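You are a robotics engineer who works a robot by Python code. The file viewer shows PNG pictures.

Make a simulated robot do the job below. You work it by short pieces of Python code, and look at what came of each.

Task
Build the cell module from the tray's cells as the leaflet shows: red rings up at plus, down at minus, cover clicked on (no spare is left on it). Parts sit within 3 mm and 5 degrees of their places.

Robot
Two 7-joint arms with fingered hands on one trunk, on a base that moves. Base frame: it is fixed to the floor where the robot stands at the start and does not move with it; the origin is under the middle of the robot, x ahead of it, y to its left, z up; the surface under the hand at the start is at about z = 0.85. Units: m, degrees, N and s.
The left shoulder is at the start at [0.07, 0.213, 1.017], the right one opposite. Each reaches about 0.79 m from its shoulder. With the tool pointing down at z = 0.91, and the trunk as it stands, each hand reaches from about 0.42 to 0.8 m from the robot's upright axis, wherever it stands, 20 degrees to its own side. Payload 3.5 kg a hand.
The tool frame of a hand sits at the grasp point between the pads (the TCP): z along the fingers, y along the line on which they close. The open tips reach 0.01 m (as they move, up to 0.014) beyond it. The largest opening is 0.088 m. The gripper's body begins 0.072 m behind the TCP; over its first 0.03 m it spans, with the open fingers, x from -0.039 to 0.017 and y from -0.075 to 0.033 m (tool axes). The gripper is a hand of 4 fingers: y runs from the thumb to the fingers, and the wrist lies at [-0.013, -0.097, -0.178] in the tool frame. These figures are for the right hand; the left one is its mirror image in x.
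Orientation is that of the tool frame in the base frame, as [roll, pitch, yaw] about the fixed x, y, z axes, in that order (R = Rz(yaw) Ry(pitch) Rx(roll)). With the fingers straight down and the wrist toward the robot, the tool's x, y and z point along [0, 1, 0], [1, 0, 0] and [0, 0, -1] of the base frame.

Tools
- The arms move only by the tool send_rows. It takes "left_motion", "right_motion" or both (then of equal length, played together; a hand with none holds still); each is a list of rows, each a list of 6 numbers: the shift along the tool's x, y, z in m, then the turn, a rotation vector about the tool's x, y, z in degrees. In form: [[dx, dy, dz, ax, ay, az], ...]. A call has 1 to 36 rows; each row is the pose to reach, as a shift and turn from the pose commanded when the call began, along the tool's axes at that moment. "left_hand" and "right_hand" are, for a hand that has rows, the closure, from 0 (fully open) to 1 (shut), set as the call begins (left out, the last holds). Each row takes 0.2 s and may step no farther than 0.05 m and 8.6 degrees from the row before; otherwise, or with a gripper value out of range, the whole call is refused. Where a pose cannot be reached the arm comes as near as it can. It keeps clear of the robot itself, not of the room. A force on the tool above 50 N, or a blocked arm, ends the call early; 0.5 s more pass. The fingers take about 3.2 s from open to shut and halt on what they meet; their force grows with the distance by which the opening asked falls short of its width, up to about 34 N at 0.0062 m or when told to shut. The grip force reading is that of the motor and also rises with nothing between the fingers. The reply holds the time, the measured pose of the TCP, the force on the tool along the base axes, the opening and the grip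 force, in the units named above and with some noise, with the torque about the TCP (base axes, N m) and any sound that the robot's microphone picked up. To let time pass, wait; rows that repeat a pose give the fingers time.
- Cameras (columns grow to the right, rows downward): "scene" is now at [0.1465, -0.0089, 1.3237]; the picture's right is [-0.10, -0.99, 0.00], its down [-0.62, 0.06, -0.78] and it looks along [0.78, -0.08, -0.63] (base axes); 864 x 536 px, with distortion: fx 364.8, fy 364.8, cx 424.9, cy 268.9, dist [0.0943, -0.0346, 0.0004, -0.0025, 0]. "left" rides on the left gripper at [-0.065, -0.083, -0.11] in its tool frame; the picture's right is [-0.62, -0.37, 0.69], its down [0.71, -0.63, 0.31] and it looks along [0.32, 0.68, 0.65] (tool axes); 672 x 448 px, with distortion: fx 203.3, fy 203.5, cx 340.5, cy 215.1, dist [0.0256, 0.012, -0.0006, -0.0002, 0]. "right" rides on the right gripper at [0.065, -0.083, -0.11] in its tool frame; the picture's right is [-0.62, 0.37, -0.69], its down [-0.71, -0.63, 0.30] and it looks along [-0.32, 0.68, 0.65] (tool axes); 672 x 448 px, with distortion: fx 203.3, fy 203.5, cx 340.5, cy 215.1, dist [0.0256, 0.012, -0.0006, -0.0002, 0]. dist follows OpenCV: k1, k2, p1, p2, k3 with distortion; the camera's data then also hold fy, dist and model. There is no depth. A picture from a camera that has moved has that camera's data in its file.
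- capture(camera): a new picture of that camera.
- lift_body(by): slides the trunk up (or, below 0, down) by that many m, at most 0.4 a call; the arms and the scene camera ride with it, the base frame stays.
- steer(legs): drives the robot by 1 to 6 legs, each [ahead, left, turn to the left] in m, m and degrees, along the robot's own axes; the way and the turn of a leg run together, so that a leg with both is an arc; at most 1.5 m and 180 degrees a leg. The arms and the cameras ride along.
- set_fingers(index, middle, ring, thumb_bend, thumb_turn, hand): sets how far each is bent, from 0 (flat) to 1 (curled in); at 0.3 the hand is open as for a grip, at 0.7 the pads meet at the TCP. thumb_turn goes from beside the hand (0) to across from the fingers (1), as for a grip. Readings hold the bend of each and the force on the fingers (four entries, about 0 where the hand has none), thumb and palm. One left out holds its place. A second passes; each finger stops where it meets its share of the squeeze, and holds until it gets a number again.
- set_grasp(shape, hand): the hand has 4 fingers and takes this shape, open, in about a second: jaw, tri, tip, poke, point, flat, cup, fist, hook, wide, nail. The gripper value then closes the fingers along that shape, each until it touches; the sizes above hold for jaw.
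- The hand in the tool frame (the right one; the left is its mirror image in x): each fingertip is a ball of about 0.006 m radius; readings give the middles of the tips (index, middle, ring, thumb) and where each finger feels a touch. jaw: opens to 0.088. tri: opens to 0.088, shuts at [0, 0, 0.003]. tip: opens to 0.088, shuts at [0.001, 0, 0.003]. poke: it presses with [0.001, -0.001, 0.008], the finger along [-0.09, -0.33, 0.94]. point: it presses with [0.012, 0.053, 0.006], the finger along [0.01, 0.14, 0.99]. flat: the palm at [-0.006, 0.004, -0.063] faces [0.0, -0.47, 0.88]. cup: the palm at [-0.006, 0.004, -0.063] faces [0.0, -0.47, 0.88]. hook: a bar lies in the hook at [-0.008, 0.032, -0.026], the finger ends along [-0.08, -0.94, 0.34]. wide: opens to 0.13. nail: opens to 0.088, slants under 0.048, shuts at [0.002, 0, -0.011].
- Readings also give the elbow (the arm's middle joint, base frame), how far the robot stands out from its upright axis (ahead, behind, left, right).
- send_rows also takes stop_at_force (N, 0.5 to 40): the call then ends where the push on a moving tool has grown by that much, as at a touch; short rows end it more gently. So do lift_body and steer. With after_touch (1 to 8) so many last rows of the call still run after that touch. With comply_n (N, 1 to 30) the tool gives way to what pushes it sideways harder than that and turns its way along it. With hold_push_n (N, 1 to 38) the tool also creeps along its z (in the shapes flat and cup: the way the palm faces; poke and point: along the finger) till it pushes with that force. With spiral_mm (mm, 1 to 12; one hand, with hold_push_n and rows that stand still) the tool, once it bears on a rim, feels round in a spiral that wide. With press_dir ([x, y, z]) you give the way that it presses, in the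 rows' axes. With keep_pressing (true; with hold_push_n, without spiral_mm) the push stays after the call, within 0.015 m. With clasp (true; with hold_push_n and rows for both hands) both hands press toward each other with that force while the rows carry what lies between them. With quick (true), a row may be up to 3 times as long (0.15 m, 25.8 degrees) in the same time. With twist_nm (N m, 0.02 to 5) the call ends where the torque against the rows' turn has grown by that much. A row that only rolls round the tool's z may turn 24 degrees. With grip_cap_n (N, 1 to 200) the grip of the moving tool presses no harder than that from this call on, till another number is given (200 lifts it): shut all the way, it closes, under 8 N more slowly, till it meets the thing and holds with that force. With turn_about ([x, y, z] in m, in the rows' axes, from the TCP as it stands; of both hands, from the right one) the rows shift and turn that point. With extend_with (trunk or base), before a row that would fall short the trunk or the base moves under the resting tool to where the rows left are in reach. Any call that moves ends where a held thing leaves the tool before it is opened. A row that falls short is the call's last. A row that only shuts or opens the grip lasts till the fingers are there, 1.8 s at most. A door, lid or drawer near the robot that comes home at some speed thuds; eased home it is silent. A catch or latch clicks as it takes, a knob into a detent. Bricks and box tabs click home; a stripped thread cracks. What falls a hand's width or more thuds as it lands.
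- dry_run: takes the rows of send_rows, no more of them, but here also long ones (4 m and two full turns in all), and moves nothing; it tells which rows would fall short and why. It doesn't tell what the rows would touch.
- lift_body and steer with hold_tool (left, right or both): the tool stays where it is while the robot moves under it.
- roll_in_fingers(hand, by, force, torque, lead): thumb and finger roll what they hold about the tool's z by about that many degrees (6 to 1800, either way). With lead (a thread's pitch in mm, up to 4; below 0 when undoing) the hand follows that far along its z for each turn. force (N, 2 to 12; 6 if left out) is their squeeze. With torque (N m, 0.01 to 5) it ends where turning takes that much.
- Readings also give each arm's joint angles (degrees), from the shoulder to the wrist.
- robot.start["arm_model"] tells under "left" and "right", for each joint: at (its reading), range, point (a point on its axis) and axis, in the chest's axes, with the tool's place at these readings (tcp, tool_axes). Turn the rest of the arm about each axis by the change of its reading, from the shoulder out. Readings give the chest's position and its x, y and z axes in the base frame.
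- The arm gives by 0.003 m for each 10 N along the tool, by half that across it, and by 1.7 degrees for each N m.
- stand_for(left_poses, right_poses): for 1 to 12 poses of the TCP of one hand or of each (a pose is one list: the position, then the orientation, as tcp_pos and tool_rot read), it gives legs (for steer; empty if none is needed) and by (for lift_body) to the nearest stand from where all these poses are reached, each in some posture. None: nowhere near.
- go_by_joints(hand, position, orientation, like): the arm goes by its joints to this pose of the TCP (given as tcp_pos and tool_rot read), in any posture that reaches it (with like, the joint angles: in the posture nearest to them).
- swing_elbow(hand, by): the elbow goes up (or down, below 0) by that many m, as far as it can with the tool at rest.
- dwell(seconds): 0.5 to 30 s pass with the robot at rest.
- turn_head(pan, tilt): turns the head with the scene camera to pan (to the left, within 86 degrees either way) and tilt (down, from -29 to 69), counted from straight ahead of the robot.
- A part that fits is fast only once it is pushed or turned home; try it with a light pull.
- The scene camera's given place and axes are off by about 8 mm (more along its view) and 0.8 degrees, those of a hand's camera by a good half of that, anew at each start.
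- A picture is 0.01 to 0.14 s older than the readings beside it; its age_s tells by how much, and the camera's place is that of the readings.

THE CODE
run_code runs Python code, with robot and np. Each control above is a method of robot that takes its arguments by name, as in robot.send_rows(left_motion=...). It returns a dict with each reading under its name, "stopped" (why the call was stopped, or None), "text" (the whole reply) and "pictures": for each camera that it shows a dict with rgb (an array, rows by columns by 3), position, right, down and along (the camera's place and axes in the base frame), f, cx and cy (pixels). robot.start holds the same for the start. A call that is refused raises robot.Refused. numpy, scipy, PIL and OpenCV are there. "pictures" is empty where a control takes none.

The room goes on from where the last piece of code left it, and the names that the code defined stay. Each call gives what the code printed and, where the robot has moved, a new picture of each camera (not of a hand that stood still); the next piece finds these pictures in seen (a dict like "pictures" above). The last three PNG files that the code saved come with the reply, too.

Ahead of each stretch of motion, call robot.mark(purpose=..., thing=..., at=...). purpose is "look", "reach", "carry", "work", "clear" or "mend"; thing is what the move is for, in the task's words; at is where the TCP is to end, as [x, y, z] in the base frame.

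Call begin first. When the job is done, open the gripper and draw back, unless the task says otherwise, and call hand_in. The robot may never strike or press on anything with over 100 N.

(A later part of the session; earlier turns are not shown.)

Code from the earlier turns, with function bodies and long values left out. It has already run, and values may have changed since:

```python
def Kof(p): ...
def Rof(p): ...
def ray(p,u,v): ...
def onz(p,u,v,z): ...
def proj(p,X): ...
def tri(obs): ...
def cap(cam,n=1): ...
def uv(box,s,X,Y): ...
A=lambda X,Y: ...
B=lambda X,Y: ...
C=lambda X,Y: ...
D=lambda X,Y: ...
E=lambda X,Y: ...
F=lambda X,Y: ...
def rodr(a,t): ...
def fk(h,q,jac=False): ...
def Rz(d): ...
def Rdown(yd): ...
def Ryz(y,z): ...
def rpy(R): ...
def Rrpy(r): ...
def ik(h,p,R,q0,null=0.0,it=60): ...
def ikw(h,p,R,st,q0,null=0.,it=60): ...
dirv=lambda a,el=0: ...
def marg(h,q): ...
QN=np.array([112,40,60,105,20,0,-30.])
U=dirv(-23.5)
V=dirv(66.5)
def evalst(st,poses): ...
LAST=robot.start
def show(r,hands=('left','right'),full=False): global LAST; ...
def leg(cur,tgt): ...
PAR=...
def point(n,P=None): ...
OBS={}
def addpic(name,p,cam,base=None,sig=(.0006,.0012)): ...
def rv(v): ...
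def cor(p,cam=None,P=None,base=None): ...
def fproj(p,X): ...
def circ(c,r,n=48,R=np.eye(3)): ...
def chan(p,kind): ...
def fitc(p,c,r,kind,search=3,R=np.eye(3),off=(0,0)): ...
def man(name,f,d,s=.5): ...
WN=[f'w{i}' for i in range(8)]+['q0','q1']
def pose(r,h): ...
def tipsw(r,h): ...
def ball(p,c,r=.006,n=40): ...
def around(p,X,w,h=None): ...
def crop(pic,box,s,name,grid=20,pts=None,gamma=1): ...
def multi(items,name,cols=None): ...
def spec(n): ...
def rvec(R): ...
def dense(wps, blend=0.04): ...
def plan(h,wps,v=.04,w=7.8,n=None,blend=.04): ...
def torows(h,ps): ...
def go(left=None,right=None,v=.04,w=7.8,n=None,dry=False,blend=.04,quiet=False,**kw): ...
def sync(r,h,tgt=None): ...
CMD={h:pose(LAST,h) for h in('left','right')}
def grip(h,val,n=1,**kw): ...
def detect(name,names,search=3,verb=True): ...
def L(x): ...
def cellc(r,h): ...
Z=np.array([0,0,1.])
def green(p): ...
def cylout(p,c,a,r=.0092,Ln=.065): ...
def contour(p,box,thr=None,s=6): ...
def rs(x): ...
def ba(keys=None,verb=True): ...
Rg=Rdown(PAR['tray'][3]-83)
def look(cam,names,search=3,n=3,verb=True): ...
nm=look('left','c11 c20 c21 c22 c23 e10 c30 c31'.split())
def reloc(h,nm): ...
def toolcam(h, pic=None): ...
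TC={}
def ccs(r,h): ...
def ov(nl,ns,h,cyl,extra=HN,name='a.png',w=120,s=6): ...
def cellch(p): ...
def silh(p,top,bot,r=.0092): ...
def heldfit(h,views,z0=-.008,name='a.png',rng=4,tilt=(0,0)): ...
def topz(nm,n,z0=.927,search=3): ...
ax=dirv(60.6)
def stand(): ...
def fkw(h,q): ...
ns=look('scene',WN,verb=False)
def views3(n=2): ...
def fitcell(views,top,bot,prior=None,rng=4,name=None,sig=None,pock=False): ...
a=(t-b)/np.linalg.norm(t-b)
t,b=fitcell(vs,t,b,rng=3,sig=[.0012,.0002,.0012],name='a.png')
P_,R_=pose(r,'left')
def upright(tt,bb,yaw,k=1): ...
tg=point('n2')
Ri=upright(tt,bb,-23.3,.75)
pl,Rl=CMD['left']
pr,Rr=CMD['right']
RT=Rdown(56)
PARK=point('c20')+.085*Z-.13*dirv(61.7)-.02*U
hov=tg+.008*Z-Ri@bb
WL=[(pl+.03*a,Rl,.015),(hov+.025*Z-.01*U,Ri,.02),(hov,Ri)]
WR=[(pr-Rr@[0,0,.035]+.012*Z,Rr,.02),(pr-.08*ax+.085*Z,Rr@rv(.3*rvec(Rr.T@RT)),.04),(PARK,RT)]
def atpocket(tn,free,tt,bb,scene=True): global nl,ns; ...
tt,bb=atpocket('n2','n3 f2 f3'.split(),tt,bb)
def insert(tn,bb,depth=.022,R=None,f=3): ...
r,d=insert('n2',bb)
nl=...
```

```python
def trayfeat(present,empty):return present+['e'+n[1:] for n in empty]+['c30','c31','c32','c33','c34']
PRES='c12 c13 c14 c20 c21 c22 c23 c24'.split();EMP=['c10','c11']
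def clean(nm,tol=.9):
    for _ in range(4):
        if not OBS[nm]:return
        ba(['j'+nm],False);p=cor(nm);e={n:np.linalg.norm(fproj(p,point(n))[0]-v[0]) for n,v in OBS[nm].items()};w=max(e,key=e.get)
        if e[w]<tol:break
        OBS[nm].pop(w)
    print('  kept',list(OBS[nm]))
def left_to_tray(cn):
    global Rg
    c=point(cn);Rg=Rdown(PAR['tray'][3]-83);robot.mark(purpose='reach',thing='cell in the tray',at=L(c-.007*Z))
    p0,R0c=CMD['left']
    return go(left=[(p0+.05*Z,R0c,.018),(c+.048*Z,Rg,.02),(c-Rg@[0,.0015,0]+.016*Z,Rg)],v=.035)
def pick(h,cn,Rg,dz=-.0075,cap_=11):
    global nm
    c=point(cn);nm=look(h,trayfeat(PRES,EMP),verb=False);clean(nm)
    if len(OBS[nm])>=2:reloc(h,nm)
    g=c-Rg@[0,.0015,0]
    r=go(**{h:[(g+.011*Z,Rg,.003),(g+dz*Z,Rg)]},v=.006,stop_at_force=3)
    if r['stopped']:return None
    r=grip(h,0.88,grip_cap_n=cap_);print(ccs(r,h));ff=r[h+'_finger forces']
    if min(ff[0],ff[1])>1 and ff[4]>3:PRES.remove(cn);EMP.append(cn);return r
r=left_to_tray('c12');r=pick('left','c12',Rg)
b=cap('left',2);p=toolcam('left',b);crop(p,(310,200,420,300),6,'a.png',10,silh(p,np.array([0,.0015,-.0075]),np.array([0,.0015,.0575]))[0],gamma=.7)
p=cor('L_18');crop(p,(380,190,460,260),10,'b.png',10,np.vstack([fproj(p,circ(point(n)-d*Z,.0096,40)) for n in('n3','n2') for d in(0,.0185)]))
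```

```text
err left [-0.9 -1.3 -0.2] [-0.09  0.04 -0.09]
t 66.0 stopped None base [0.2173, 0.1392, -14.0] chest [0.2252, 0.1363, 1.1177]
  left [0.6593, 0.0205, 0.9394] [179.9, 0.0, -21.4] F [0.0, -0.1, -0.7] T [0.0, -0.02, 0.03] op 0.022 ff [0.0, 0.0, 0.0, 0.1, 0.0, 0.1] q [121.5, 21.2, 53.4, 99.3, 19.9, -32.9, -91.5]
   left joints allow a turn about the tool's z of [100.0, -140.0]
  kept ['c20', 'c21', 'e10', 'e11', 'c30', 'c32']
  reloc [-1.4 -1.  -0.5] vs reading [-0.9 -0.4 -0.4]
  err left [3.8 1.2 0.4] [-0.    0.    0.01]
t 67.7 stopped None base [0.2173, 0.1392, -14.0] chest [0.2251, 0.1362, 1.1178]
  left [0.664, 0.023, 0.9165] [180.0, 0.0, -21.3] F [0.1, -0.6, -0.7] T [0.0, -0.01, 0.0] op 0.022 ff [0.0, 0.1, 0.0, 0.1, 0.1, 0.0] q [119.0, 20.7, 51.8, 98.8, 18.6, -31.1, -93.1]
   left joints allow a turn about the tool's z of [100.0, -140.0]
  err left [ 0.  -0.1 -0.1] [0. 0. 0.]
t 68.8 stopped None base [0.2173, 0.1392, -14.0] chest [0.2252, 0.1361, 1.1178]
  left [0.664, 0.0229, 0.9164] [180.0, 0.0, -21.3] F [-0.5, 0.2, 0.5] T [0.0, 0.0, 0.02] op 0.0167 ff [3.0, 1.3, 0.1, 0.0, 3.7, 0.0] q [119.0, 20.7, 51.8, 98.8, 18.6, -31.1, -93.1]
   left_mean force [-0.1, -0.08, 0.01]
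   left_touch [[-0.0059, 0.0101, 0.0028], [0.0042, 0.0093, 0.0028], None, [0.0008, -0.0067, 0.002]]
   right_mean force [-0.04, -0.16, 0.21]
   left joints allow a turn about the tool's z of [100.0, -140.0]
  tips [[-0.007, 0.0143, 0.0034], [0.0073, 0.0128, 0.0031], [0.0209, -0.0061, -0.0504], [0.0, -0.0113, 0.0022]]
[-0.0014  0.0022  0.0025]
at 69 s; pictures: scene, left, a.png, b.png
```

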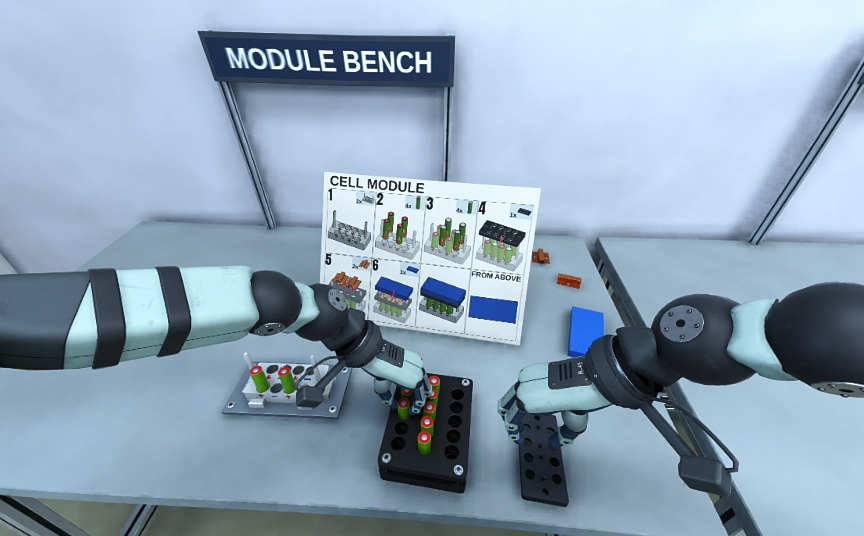

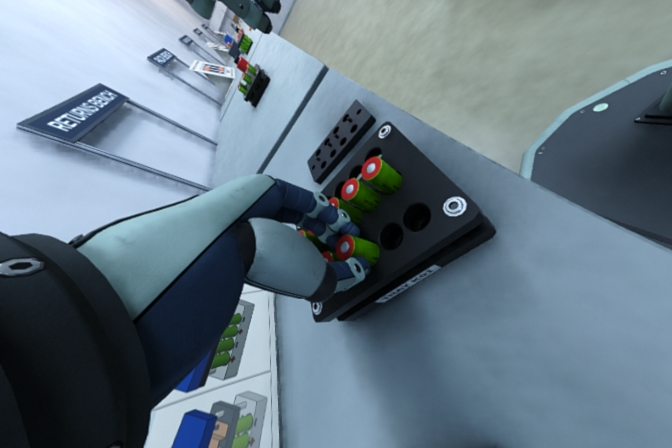

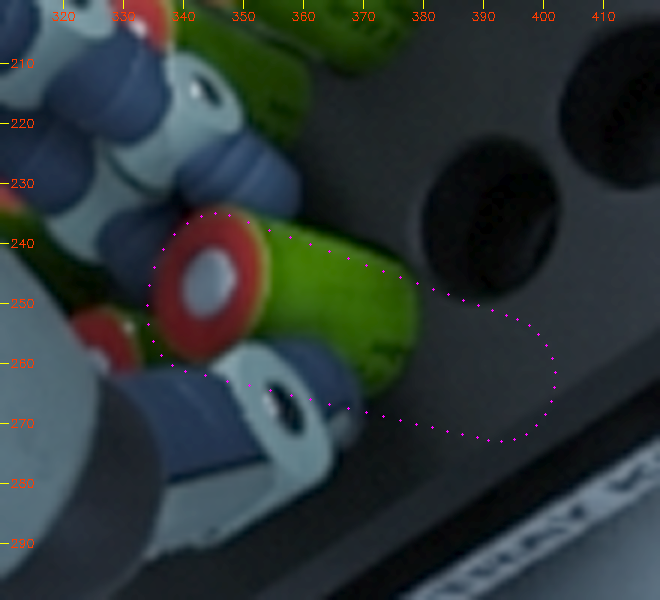

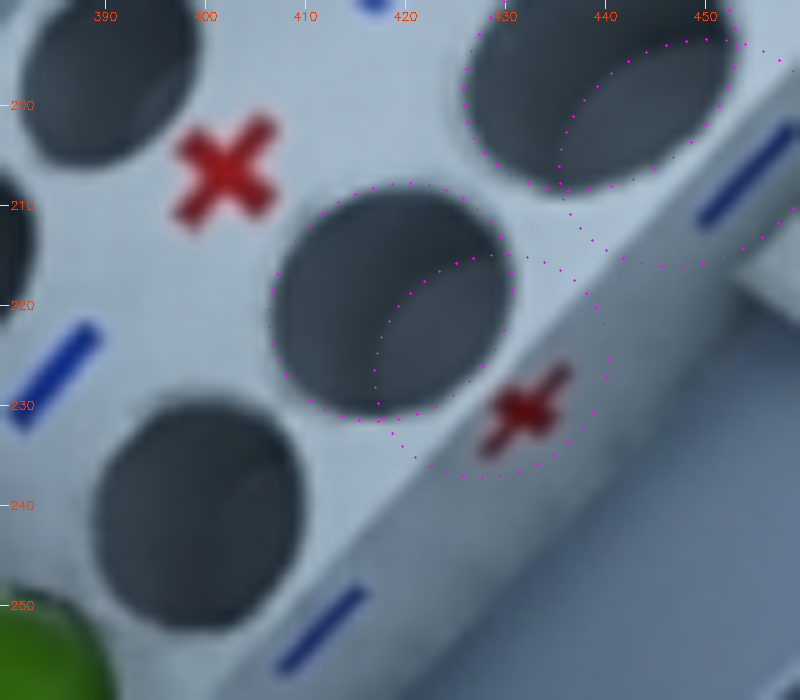

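```python
def plan(h,wps,v=.04,w=7.8,n=None,blend=.04,slow=None):
    d,lerp=dense([CMD[h]]+list(wps),blend)
    dl=np.array([np.linalg.norm(a[0]-b[0]) for a,b in zip(d,d[1:])]);da=np.array([np.degrees(np.linalg.norm(rvec(a[1].T@b[1]))) for a,b in zip(d,d[1:])]);cl=np.cumsum(dl)
    vv=np.minimum(v,.008+.5*(cl[-1]-cl))
    if slow:vv=np.minimum(vv,slow[1]+.4*np.maximum(0,cl-slow[0]))
    s=np.r_[0,np.cumsum(np.maximum(np.maximum(dl/vv,da/w),1e-9))]
    def prof(n):
        i=np.arange(n);return np.minimum(1,np.minimum((i+1)*.4,(n-i)*.4))
    m=1
    while prof(m).sum()<s[-1]:m+=1
    n=max(n or 0,m);ss=np.cumsum(prof(n));ss*=s[-1]/ss[-1];o=[]
    for x in ss:
        k=min(np.searchsorted(s,x),len(s)-1);o.append(lerp(d[k-1],d[k],min(1,(x-s[k-1])/(s[k]-s[k-1]))))
    return o
def go(left=None,right=None,v=.04,w=7.8,n=None,dry=False,blend=.04,quiet=False,slow={},**kw):
    W={h:x for h,x in(('left',left),('right',right)) if x is not None}
    N=max(len(plan(h,x,v,w,n,blend,slow.get(h))) for h,x in W.items());PS={h:plan(h,x,v,w,N,blend,slow.get(h)) for h,x in W.items()}
    a={h+'_motion':torows(h,ps) for h,ps in PS.items()}
    if dry: t=robot.dry_run(**a)['text'];print(N,'rows:',t.split('\n')[0]);return t.startswith('every row')
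    r=robot.send_rows(**a,**kw)
    for h in W: sync(r,h,PS[h][-1])
    show(r,() if quiet else tuple(W));return r
def show(r,hands=('left','right'),full=False):
    global LAST;LAST=r
    if full: print(r['text']);return
    print('t',r['time'],'stopped',r['stopped'])
    for h in hands: print(' ',h,r[h+'_tcp_pos'],r[h+'_tool_rot'],'F',r[h+'_wrist_force'],'op',r[h+'_opening'],'gf',r[h+'_finger_force'],'ff',r[h+'_finger forces'],'q',r[h+'_joint angles'])
    for k in r:
        if k not in robot.start and 'joints allow' not in k and not k.startswith('stopped'): print('  ',k,r[k])
def carry_plus(tn,yaw,shift=np.zeros(3)):
    global tt,bb
    tg=point(tn);Ri=Rdown(yaw);tt=np.array([0,.002,-.0075]);bb=np.array([0,.001,.0575])
    robot.mark(purpose='carry',thing='cell, red ring up, to a plus pocket',at=L(tg+.039*Z))
    p0,R0c=CMD['left'];p0=p0+shift;g=tg-Ri@bb
    return go(left=[(p0+.006*Z,R0c,.003),(np.r_[p0[:2],1.017],R0c,.04),(np.r_[g[:2],1.017],Ri,(.012,.02)),(g+.009*Z,Ri)],v=.03,w=7.5,slow={'left':(.044,.009)})
r=carry_plus('f0',0,np.array([-.001,0,0]))
if r['stopped'] is None: tt,bb=atpocket('f0','n1 n3 f1 f2 f3'.split(),tt,bb)
```

```text
err left [-2.   0.3  0.7] [ 0.1 -0.3  0.1]
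t 74.6 stopped None
  left [0.8239, 0.2111, 0.9488] [179.7, -0.1, 90.1] F [-0.7, -0.4, 0.0] op 0.0137 gf 7.4 ff [4.0, 2.0, 0.1, 0.1, 6.0, 0.0] q [130.0, 30.9, 45.3, 103.8, 55.4, 9.4, -8.5]
   left_touch [[-0.0054, 0.0105, 0.0027], [0.0053, 0.0078, 0.0028], None, [0.0005, -0.0075, 0.0016]]
L_34 Xn1(-0.0,2.5 r9.2 s2.8) n3(0.1,0.5 r9.5 s5.0) f1(0.1,0.2 r9.6 s5.4) f2(0.4,0.3 r9.7 s5.5) f3(0.2,0.5 r9.5 s5.2)
  reloc [ 0.1 -0.1  0.3] vs reading [ 0.1 -0.1  0.3]
  cellfit edges [54, 43] bias -0.53 sd [0.6 0.4 0.6 0.5 0.3 0.6] off [-0.   0.  -0.   0.  -0.4 -0. ]
  foot-pocket [-0.4 -0.1  9.1] top-foot [-0.4 -0.6 64.8]
  tool [-0.8  2.  -6.4] [-0.3  2.1 58.4]
at 75 s; pictures: scene, left, a.png
```

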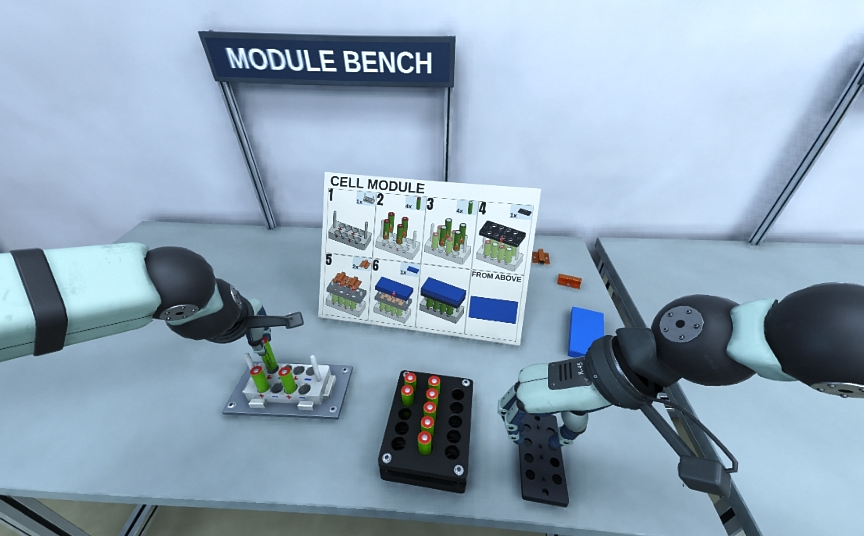

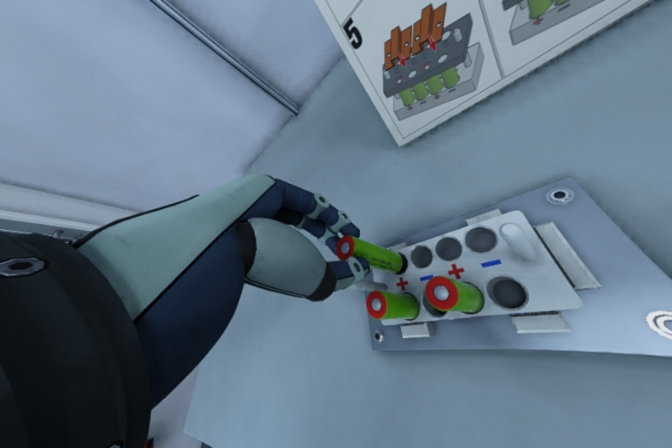

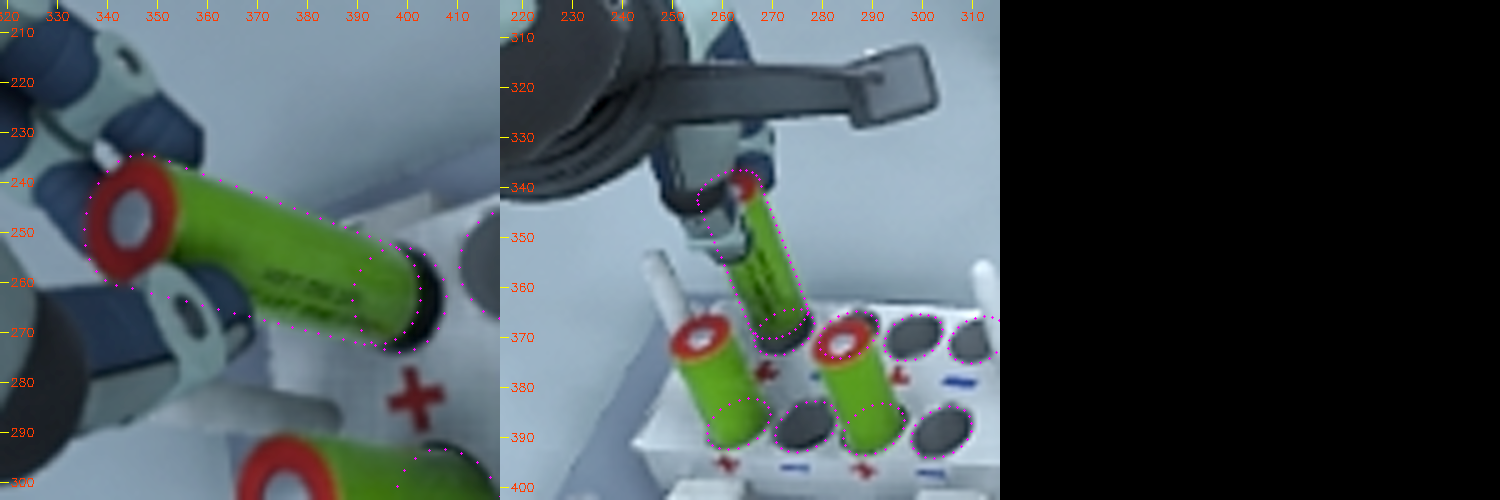

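```python
LEAF5=cor(nl)
r,d=insert('f0',bb,.0195)
assert d>.015
robot.mark(purpose='clear',thing='cell in its plus pocket',at=L(point('f0')+.09*Z))
r=grip('left',0.755);nl=look('left','n3 f1 f2 f3'.split(),verb=False);clean(nl);reloc('left',nl);print(topz(nl,'f0'),topz(nl,'n2'))
r=left_to_tray('c13');r=pick('left','c13',Rg)
b=cap('left',2);p=toolcam('left',b);crop(p,(310,200,420,300),6,'a.png',10,silh(p,np.array([0,.0015,-.0075]),np.array([0,.0015,.0575]))[0],gamma=.7)
crop(LEAF5,(340,0,520,150),7,'b.png',0,gamma=.7)
```

```text
err left [0.6 1.1 0.2] [-0.09 -0.19 -0.04]
t 76.7 stopped None
  left [0.8251, 0.2122, 0.9206] [179.5, 0.0, 90.1] F [0.1, -0.1, 0.9] op 0.0138 gf 7.6 ff [4.0, 2.4, 0.1, 0.0, 6.2, 0.1] q [126.7, 30.5, 44.0, 103.9, 52.9, 12.8, -7.9]
   left_touch [[-0.0059, 0.0091, 0.0034], [0.0054, 0.0076, 0.0036], None, [0.0001, -0.0066, 0.0015]]
  depth 0.0193
  err left [-1.2 -0.1 -0.5] [-0.04  0.11 -0.02]
t 78.0 stopped None
  left [0.8236, 0.2115, 0.92] [179.7, 0.0, 90.1] F [0.0, -0.1, 0.1] op 0.0214 gf 0.1 ff [0.0, 0.1, 0.1, 0.0, 0.0, 0.0] q [126.6, 30.6, 43.9, 103.9, 52.9, 12.9, -7.9]
   left_mean force [-0.02, 0.23, 0.47]
   right_mean force [-0.02, -0.18, 0.0]
  tips [[-0.0073, 0.0169, 0.0034], [0.0085, 0.0167, 0.0017], [0.0215, -0.0053, -0.0536], [0.0019, -0.0156, 0.0015]]
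  kept ['n3', 'f1', 'f2', 'f3']
  reloc [-0.9 -1.  -0.2] vs reading [-0.3 -0.9  0.1]
(np.float64(0.9279), array([ 0.1, -0.2]), np.float64(0.0038), np.float64(3.7)) (np.float64(0.9282), array([ 0.1, -0.1]), np.float64(0.0038), np.float64(5.2))
  err left [0.8 0.5 1.3] [0.26 0.11 0.11]
t 82.1 stopped None
  left [0.6809, 0.0116, 0.9409] [-179.8, 0.2, -21.2] F [-0.3, -0.5, -0.5] op 0.0225 gf 0.1 ff [0.0, 0.1, 0.1, 0.0, 0.1, 0.0] q [120.9, 17.6, 51.1, 92.5, 17.3, -37.0, -91.2]
  kept ['c20', 'c21', 'c22', 'e10', 'e11', 'e12', 'c30', 'c31', 'c32', 'c33']
  reloc [-0.  -0.3  0.7] vs reading [-0.4 -0.6  0.1]
  err left [-0.6  0.4 -2.3] [-0.08  0.35  0.11]
t 83.7 stopped None
  left [0.6795, 0.0115, 0.9138] [179.8, 0.3, -21.2] F [0.4, 0.6, 0.1] op 0.0225 gf 0.0 ff [0.1, 0.1, 0.1, 0.0, 0.1, 0.0] q [118.1, 17.4, 49.8, 92.6, 15.6, -34.6, -92.5]
  err left [-0.1 -0.3  0.1] [-0.04 -0.09  0.  ]
t 85.0 stopped None
  left [0.6794, 0.0112, 0.9139] [179.8, 0.2, -21.2] F [0.5, -0.7, -0.3] op 0.0152 gf 11.1 ff [4.2, 3.5, 0.0, 0.1, 7.8, 0.1] q [118.1, 17.4, 49.8, 92.6, 15.6, -34.5, -92.5]
   left_mean force [0.43, 0.01, 0.05]
   left_touch [[-0.0062, 0.0084, 0.0019], [0.0045, 0.0077, 0.0035], None, [-0.0007, -0.0084, 0.0021]]
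   right_mean force [-0.19, -0.36, -0.18]
  tips [[-0.0083, 0.0128, 0.0037], [0.0087, 0.0104, 0.003], [0.0211, -0.006, -0.0512], [-0.0004, -0.0116, 0.0021]]
[-0.0013  0.0007  0.0025]
at 85 s; pictures: scene, left, a.png, b.png
```

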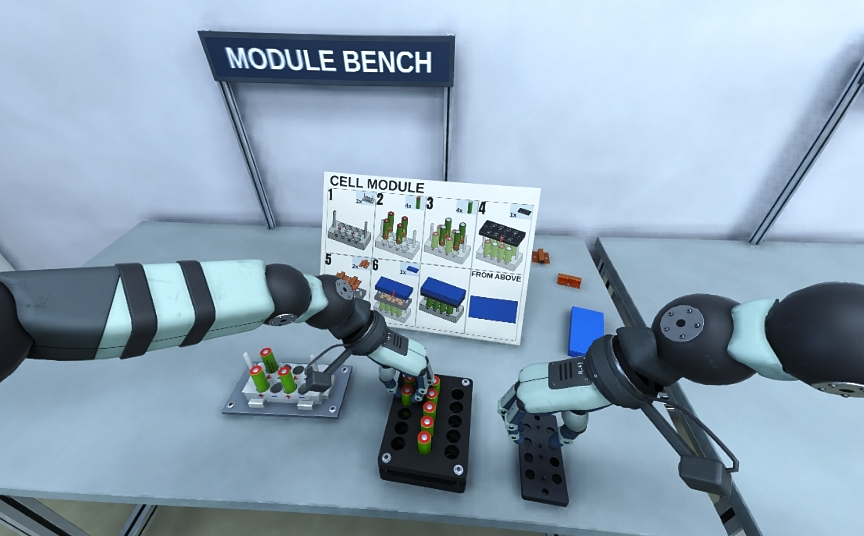

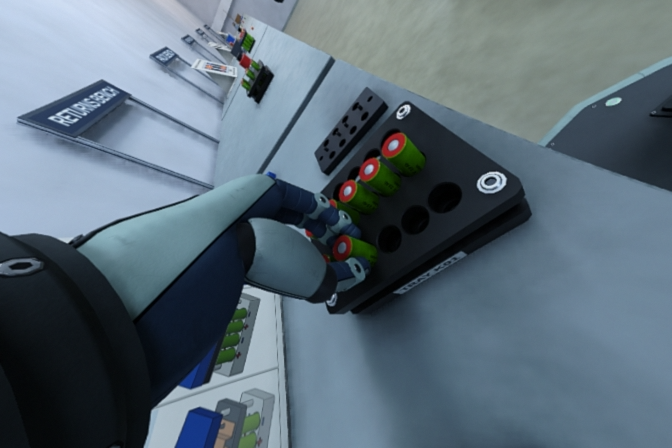

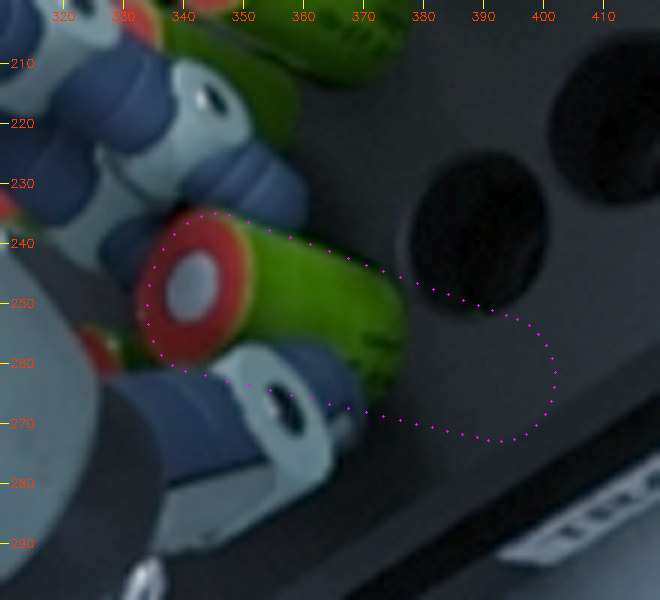

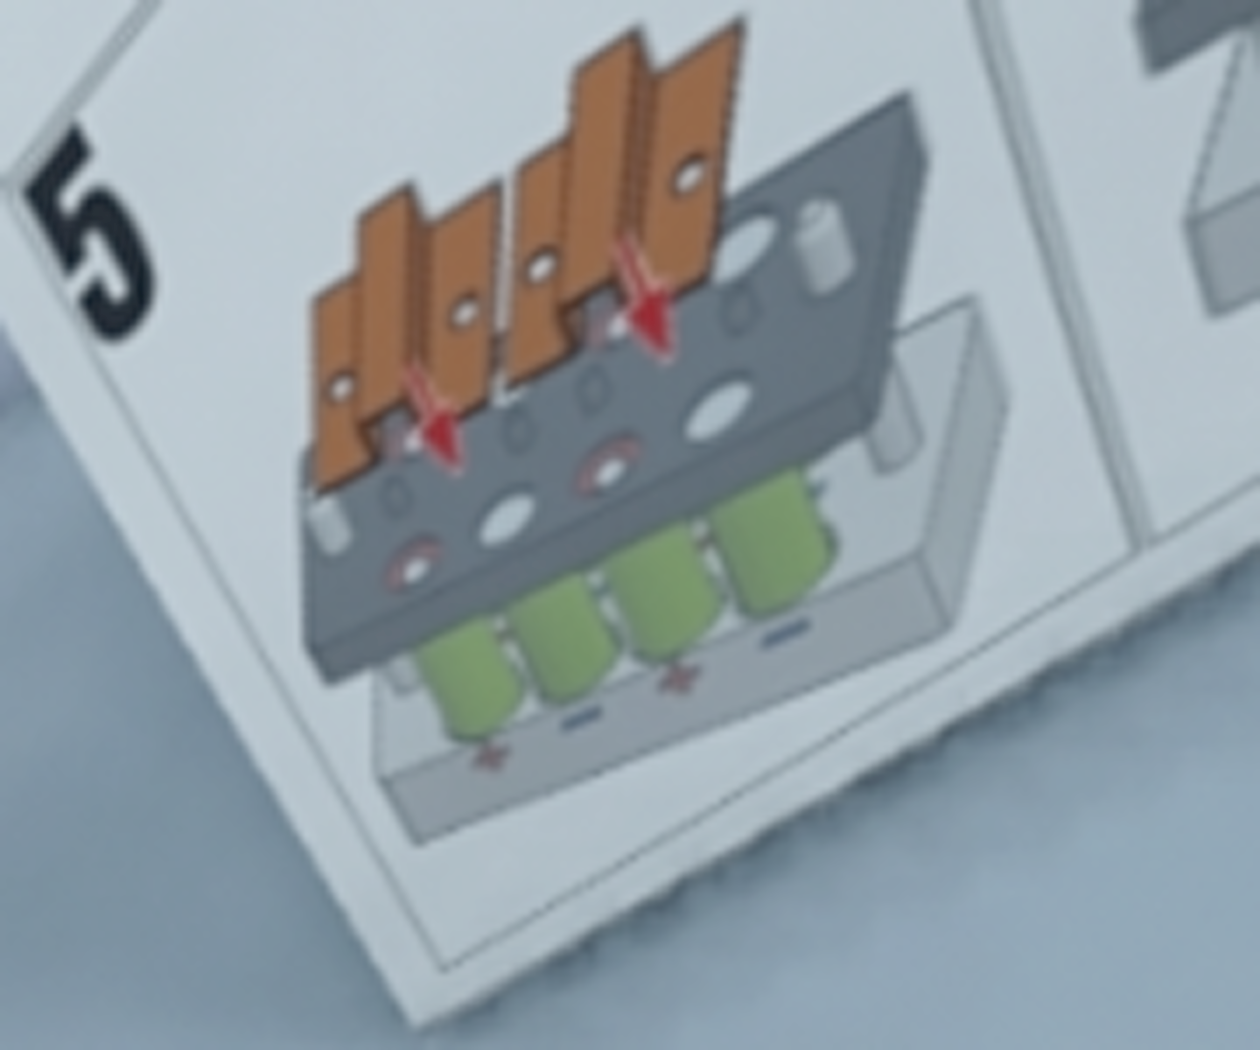

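```python
r=carry_plus('f2',-6,np.array([-.0005,0,0]))
tt=np.array([-.0005,.002,-.009]);bb=np.array([0,.001,.056])
if r['stopped'] is None: tt,bb=atpocket('f2','n3 f3'.split(),tt,bb)
```

```text
err left [ 2.4 -0.2  1.4] [-0.11 -0.09 -0.3 ]
t 90.6 stopped None
  left [0.8105, 0.1693, 0.9495] [179.9, 0.1, 83.7] F [-0.7, -0.8, 0.3] op 0.0136 gf 11.0 ff [5.2, 3.8, 0.1, 0.0, 8.7, 0.0] q [130.2, 26.6, 46.3, 104.6, 52.4, 8.2, -9.1]
   left_touch [[-0.0051, 0.0077, 0.0025], [0.0055, 0.0077, 0.0037], None, [-0.0003, -0.008, 0.0021]]
L_38 n3(-2.1,-0.4 r9.5 s5.1) Xf3(-2.1,-0.3 r9.7 s2.6)
  reloc [-0.9 -0.8 -0.5] vs reading [-0.9 -0.8 -0.5]
  cellfit edges [47, 43] bias -0.65 sd [0.6 0.4 0.6 0.5 0.3 0.7] off [-0.   0.1  0.   0.  -0.2 -0. ]
  foot-pocket [ 1.4  0.7 12.2] top-foot [ 0.9 -1.8 64.8]
  tool [ 0.1  1.9 -9.5] [ 2.   0.7 55.2]
at 91 s; pictures: scene, left, a.png
```

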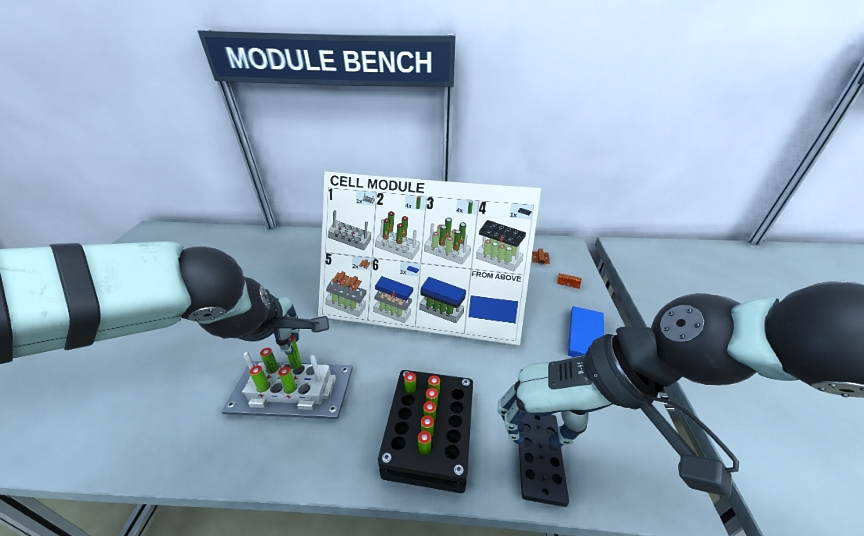

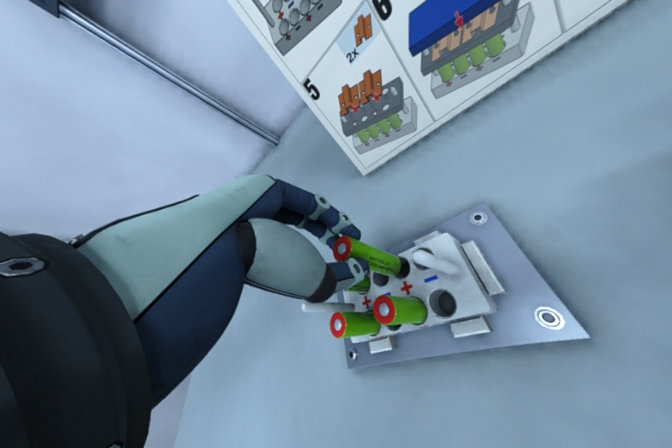

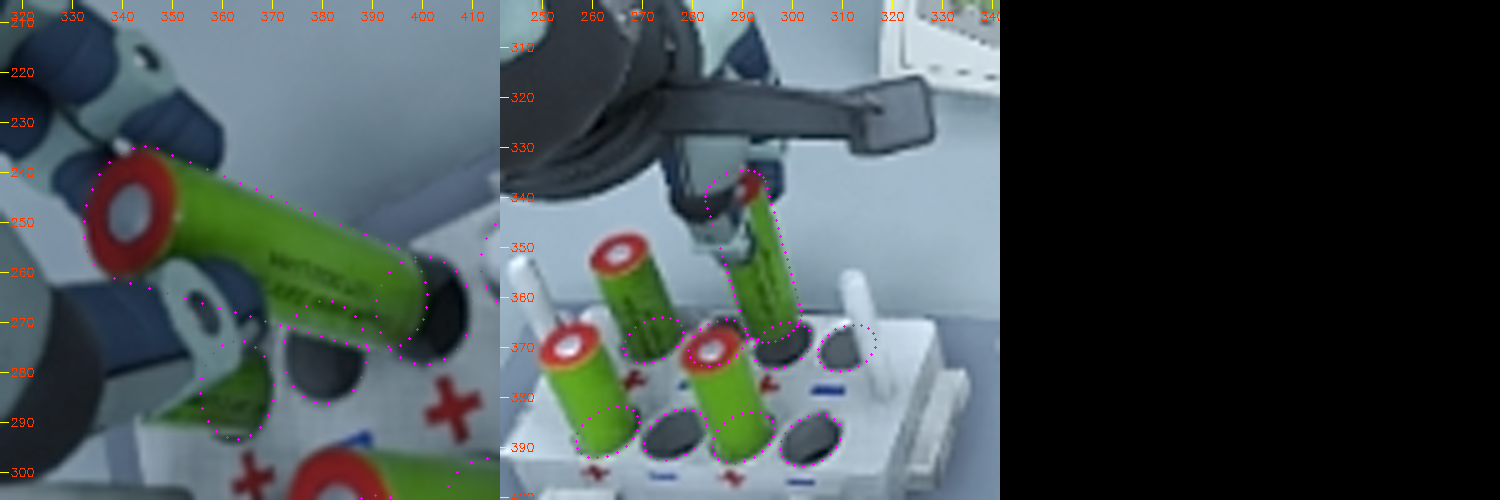

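```python
_point=point;_spec=spec
def point(n,P=None):
    if n[0]=='t' and len(n)==3:return _point(n[1:],P)+[0,0,.0463]
    return _point(n,P)
def spec(n):
    if n[0]=='t':return .0038,'light'
    return _spec(n)
detect(nl,['tn0','tn2']);reloc('left',nl);P_,R_=CMD['left'];print((P_+R_@bb-point('f2'))*1000)
r,d=insert('f2',bb,.0195)
assert d>.015
robot.mark(purpose='clear',thing='cell in its plus pocket',at=L(point('f2')+.09*Z))
r=grip('left',0.755);nl=look('left','n3 tn2'.split(),verb=False);clean(nl);reloc('left',nl);print(topz(nl,'f2'),topz(nl,'n2'))
```

```text
L_38 tn0(0.7,-0.2 r3.8 s5.1) tn2(0.0,-0.4 r3.8 s4.5)
  reloc [-0.3 -0.2  0.8] vs reading [-1.2 -1.   0.3]
[ 1.15    0.5949 13.0138]
  err left [1.4 1.6 1.3] [ 0.   -0.09 -0.  ]
t 92.7 stopped None
  left [0.8095, 0.1693, 0.9186] [179.8, 0.1, 83.7] F [-0.1, 1.0, 1.2] op 0.0136 gf 10.2 ff [5.3, 4.1, 0.1, 0.0, 9.2, 0.0] q [126.5, 25.9, 44.8, 105.0, 50.0, 12.3, -8.2]
   left_touch [[-0.0053, 0.0085, 0.0032], [0.0049, 0.0084, 0.0032], None, [-0.0003, -0.0081, 0.0016]]
  depth 0.0182
  err left [-0.7 -0.6 -3. ] [ 0.01  0.1  -0.  ]
t 94.2 stopped None
  left [0.8088, 0.1687, 0.9156] [179.9, 0.1, 83.7] F [0.0, -0.1, -1.0] op 0.0219 gf 0.1 ff [0.0, 0.0, 0.0, 0.0, 0.1, 0.0] q [126.3, 25.9, 44.7, 105.0, 49.9, 12.4, -8.3]
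   left_mean force [-0.06, 0.2, 0.94]
   right_mean force [0.14, -0.1, 0.14]
  tips [[-0.0079, 0.0156, 0.0036], [0.008, 0.0159, 0.0027], [0.0203, -0.0052, -0.0493], [0.0001, -0.0167, 0.0017]]
  kept ['n3', 'tn2']
  reloc [ 0.4 -0.5  0.2] vs reading [ 0.4 -0.5  0.2]
(np.float64(0.9274), array([ 0.2, -0.3]), np.float64(0.0038), np.float64(3.8)) (np.float64(0.9278), array([-0.2,  0.1]), np.float64(0.0038), np.float64(4.5))
at 94 s; pictures: scene, left
```

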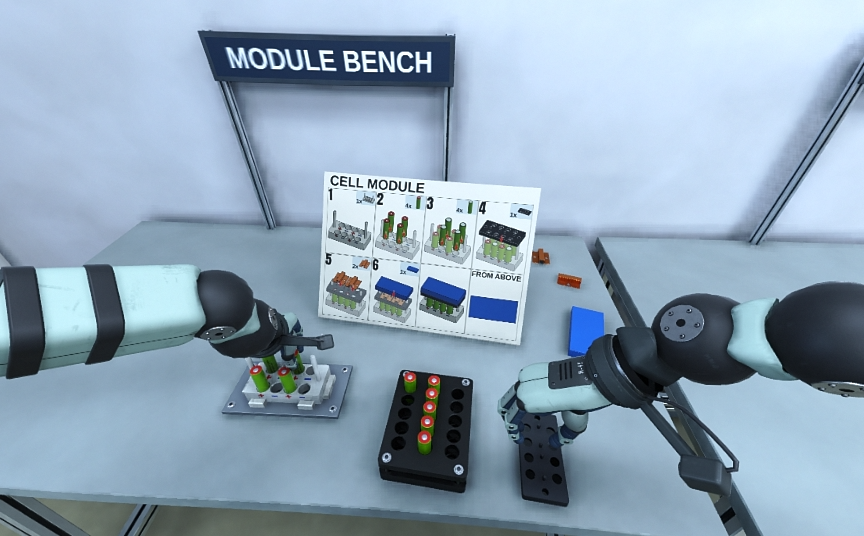

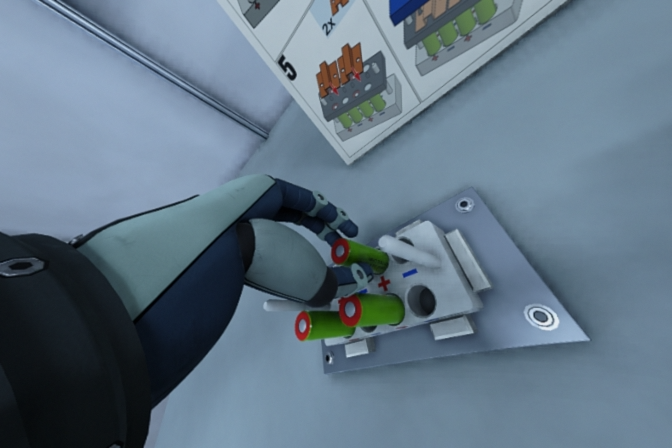

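```python
AH=dirv(68);YH=dirv(-22);HC=.575*U+.385*V+.995*Z
RHR=Ryz(YH,AH);RHL=Ryz(YH,-AH);PHR=HC-.0245*AH;PHL=HC+.0245*AH
for h,p,R in(('right',PHR,RHR),('left',PHL,RHL),('left',PHL+.05*AH,RHL)):
    q,e,pts=ikw(h,p,R,stand(),QN,1.);print(h,q.round(0),round(e,4),pts[3:,2].round(2))
RT=Rdown(56);c=point('c20')
robot.mark(purpose='reach',thing='cell in the tray',at=L(c-.0075*Z))
pl,Rl=CMD['left']
WL=[(pl+.06*Z,Rl,.025),(PHL+.05*AH,RHL)];WR=[(c+.06*Z,RT,.03),(c-RT@[0,.001,0]+.016*Z,RT)]
assert go(left=WL,right=WR,dry=True)
r=go(left=WL,right=WR,v=.035,right_hand=0.74)
nm=look('right',trayfeat(PRES,EMP)+WN);clean(nm);reloc('right',nm)
p=cor(nm);crop(p,(180,130,400,350),4,'a.png',10,np.vstack([fproj(p,circ(point(n),spec(n)[0],24)) for n in trayfeat(PRES,EMP)]),gamma=.7)
```

```text
right [ 73.  36.  68. 126. -44.  36. -39.] 0.0 [1.03 0.96 0.98 0.98]
left [ 94.  72.  52. 118. -27. -19. -15.] 0.0 [1.11 0.99 0.98 0.98]
left [ 95.  77.  52. 112. -26. -29. -12.] 0.0 [1.11 0.99 0.98 0.98]
15 rows: every row is in reach
  err left [-0.9 -0.7  0.6] [ 0.14 -0.14  0.3 ]
  err right [-0.6 -0.2  0. ] [-0.06 -0.08 -0.1 ]
t 98.4 stopped None
  left [0.7078, 0.1922, 0.9956] [156.3, 89.8, 44.6] F [-1.2, 0.6, 1.0] op 0.0226 gf 0.1 ff [0.1, 0.0, 0.1, 0.0, 0.1, 0.0] q [100.2, 76.1, 46.1, 112.9, -27.3, -27.4, -11.9]
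  right [0.6007, 0.007, 0.9396] [-180.0, 0.1, 145.9] F [0.0, 0.1, 0.1] op 0.0231 gf 0.0 ff [0.0, 0.0, 0.1, 0.0, 0.1, 0.0] q [132.5, 32.6, 48.4, 126.7, 21.8, -5.4, -65.6]
R_41 Xc14(3.3,-0.8 r9.9 s0.3) Xc20(1.3,-1.9 r8.9 s4.5) Xc21(1.4,-1.1 r9.4 s1.9) Xc22(-0.9,2.6 r8.9 s0.4) Xc23(1.5,-1.6 r9.8 s0.9) Xc24(1.3,1.2 r9.4 s2.3) e10(0.9,-1.0 r9.6 s2.3) e11(0.5,-0.2 r9.5 s1.7) Xe12(0.9,0.1 r9.1 s1.8) Xe13(0.3,-5.8 r5.4 s2.3) c30(1.4,-1.0 r9.8 s2.2) c31(1.6,-0.6 r9.8 s1.9) c32(1.5,-1.1 r9.7 s1.9) c33(1.4,-1.0 r9.7 s2.4) c34(1.4,-1.3 r9.6 s2.6)
  kept ['e10', 'e11', 'c30', 'c31', 'c32', 'c33', 'c34']
  reloc [-1.  -0.7 -0.6] vs reading [-0.7 -0.6 -0.6]
at 98 s; pictures: scene, right, left, a.png
```

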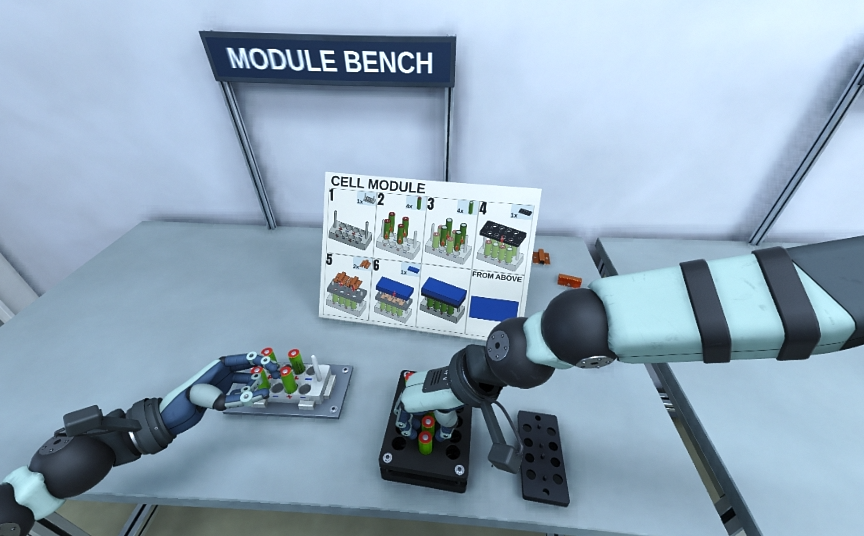

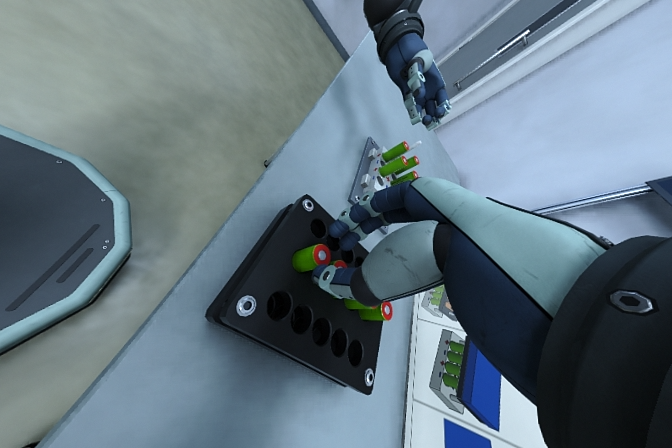

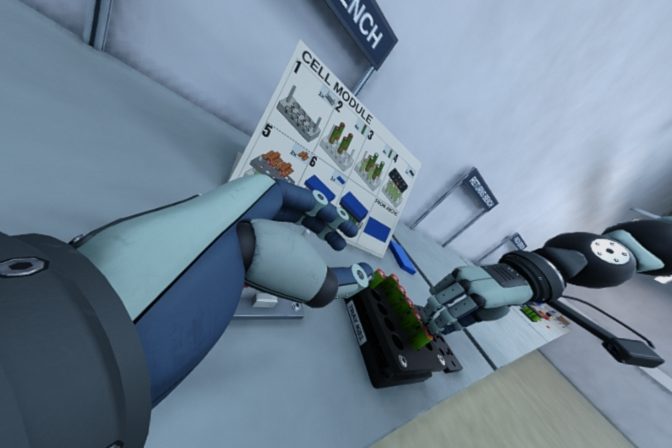

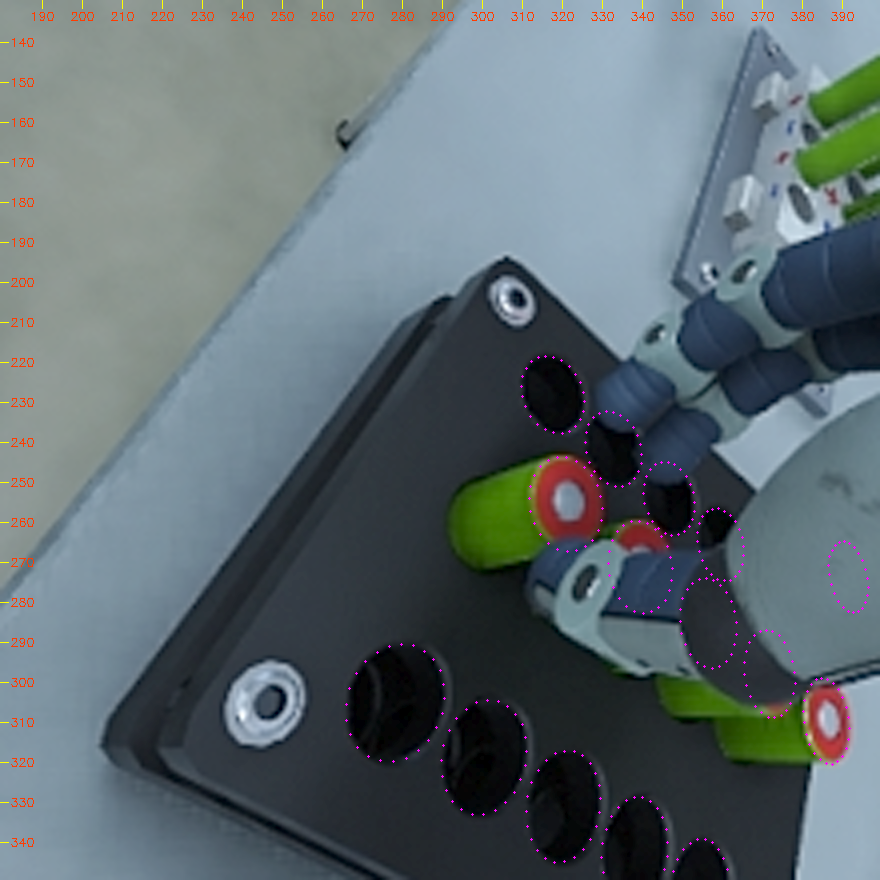

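```python
def pick(h,cn,Rg,dz=-.009,cap_=12,relook=True):
    global nm
    c=point(cn)
    if relook:
        nm=look(h,trayfeat(PRES,EMP),verb=False);clean(nm)
        if len(OBS[nm])>=2:
            o=CMD[h];reloc(h,nm);CMD[h]=((o[0]+CMD[h][0])/2,CMD[h][1])
    g=c-Rg@[0,.001,0]
    r=go(**{h:[(g+.011*Z,Rg,.003),(g+dz*Z,Rg)]},v=.006,stop_at_force=3)
    if r['stopped']:return None
    r=grip(h,0.885,grip_cap_n=cap_);print(ccs(r,h));ff=r[h+'_finger forces']
    if min(ff[0],ff[1])>1 and ff[4]>3:PRES.remove(cn);EMP.append(cn);return r
r=pick('right','c20',RT,relook=False)
b=cap('right',2);p=toolcam('right',b);TC['right']['position']=np.array([.065,-.083,-.1103]);p=toolcam('right',b);crop(p,(270,200,380,300),6,'a.png',10,silh(p,np.array([0,.001,-.009]),np.array([0,.001,.056]))[0],gamma=.7)
def wr_hand():
    p0,R0c=CMD['right'];return [(p0+.082*Z,R0c,.014),(PHR,RHR)]
go(right=wr_hand(),v=.03,w=7.5,slow={'right':(.044,.009)},dry=True)
```

```text
err right [1.1 2.2 0.4] [-0.06 -0.08 -0.1 ]
t 100.2 stopped None
  right [0.6024, 0.0094, 0.915] [-180.0, 0.1, 145.9] F [-0.9, -1.1, -0.1] op 0.0231 gf 0.0 ff [0.1, 0.0, 0.1, 0.0, 0.0, 0.1] q [128.8, 31.4, 46.9, 126.0, 20.0, -2.0, -67.8]
  err right [ 0.  -0.2 -0.1] [0. 0. 0.]
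t 101.5 stopped None
  right [0.6024, 0.0092, 0.9149] [-180.0, 0.1, 145.9] F [-0.3, -0.6, -0.1] op 0.0134 gf 9.6 ff [2.6, 3.7, 0.0, 0.0, 5.6, 0.1] q [128.8, 31.4, 46.9, 126.1, 20.0, -2.0, -67.8]
   left_mean force [0.19, 0.07, -0.06]
   right_mean force [-0.04, 0.03, 0.03]
   right_touch [[0.0047, 0.0089, 0.002], [-0.0054, 0.0083, 0.003], None, [0.0009, -0.0079, 0.0021]]
  tips [[0.0065, 0.0128, 0.0023], [-0.0066, 0.0112, 0.0034], [-0.0204, -0.0056, -0.0512], [0.0005, -0.0118, 0.0023]]
[0.0001 0.0011 0.0024]
[ 0.0642 -0.0829 -0.1108] [[-0.6194  0.368  -0.6935]
 [-0.7151 -0.629   0.305 ]
 [-0.324   0.6848  0.6528]]
24 rows: every row is in reach
at 101 s; pictures: scene, right, a.png
```

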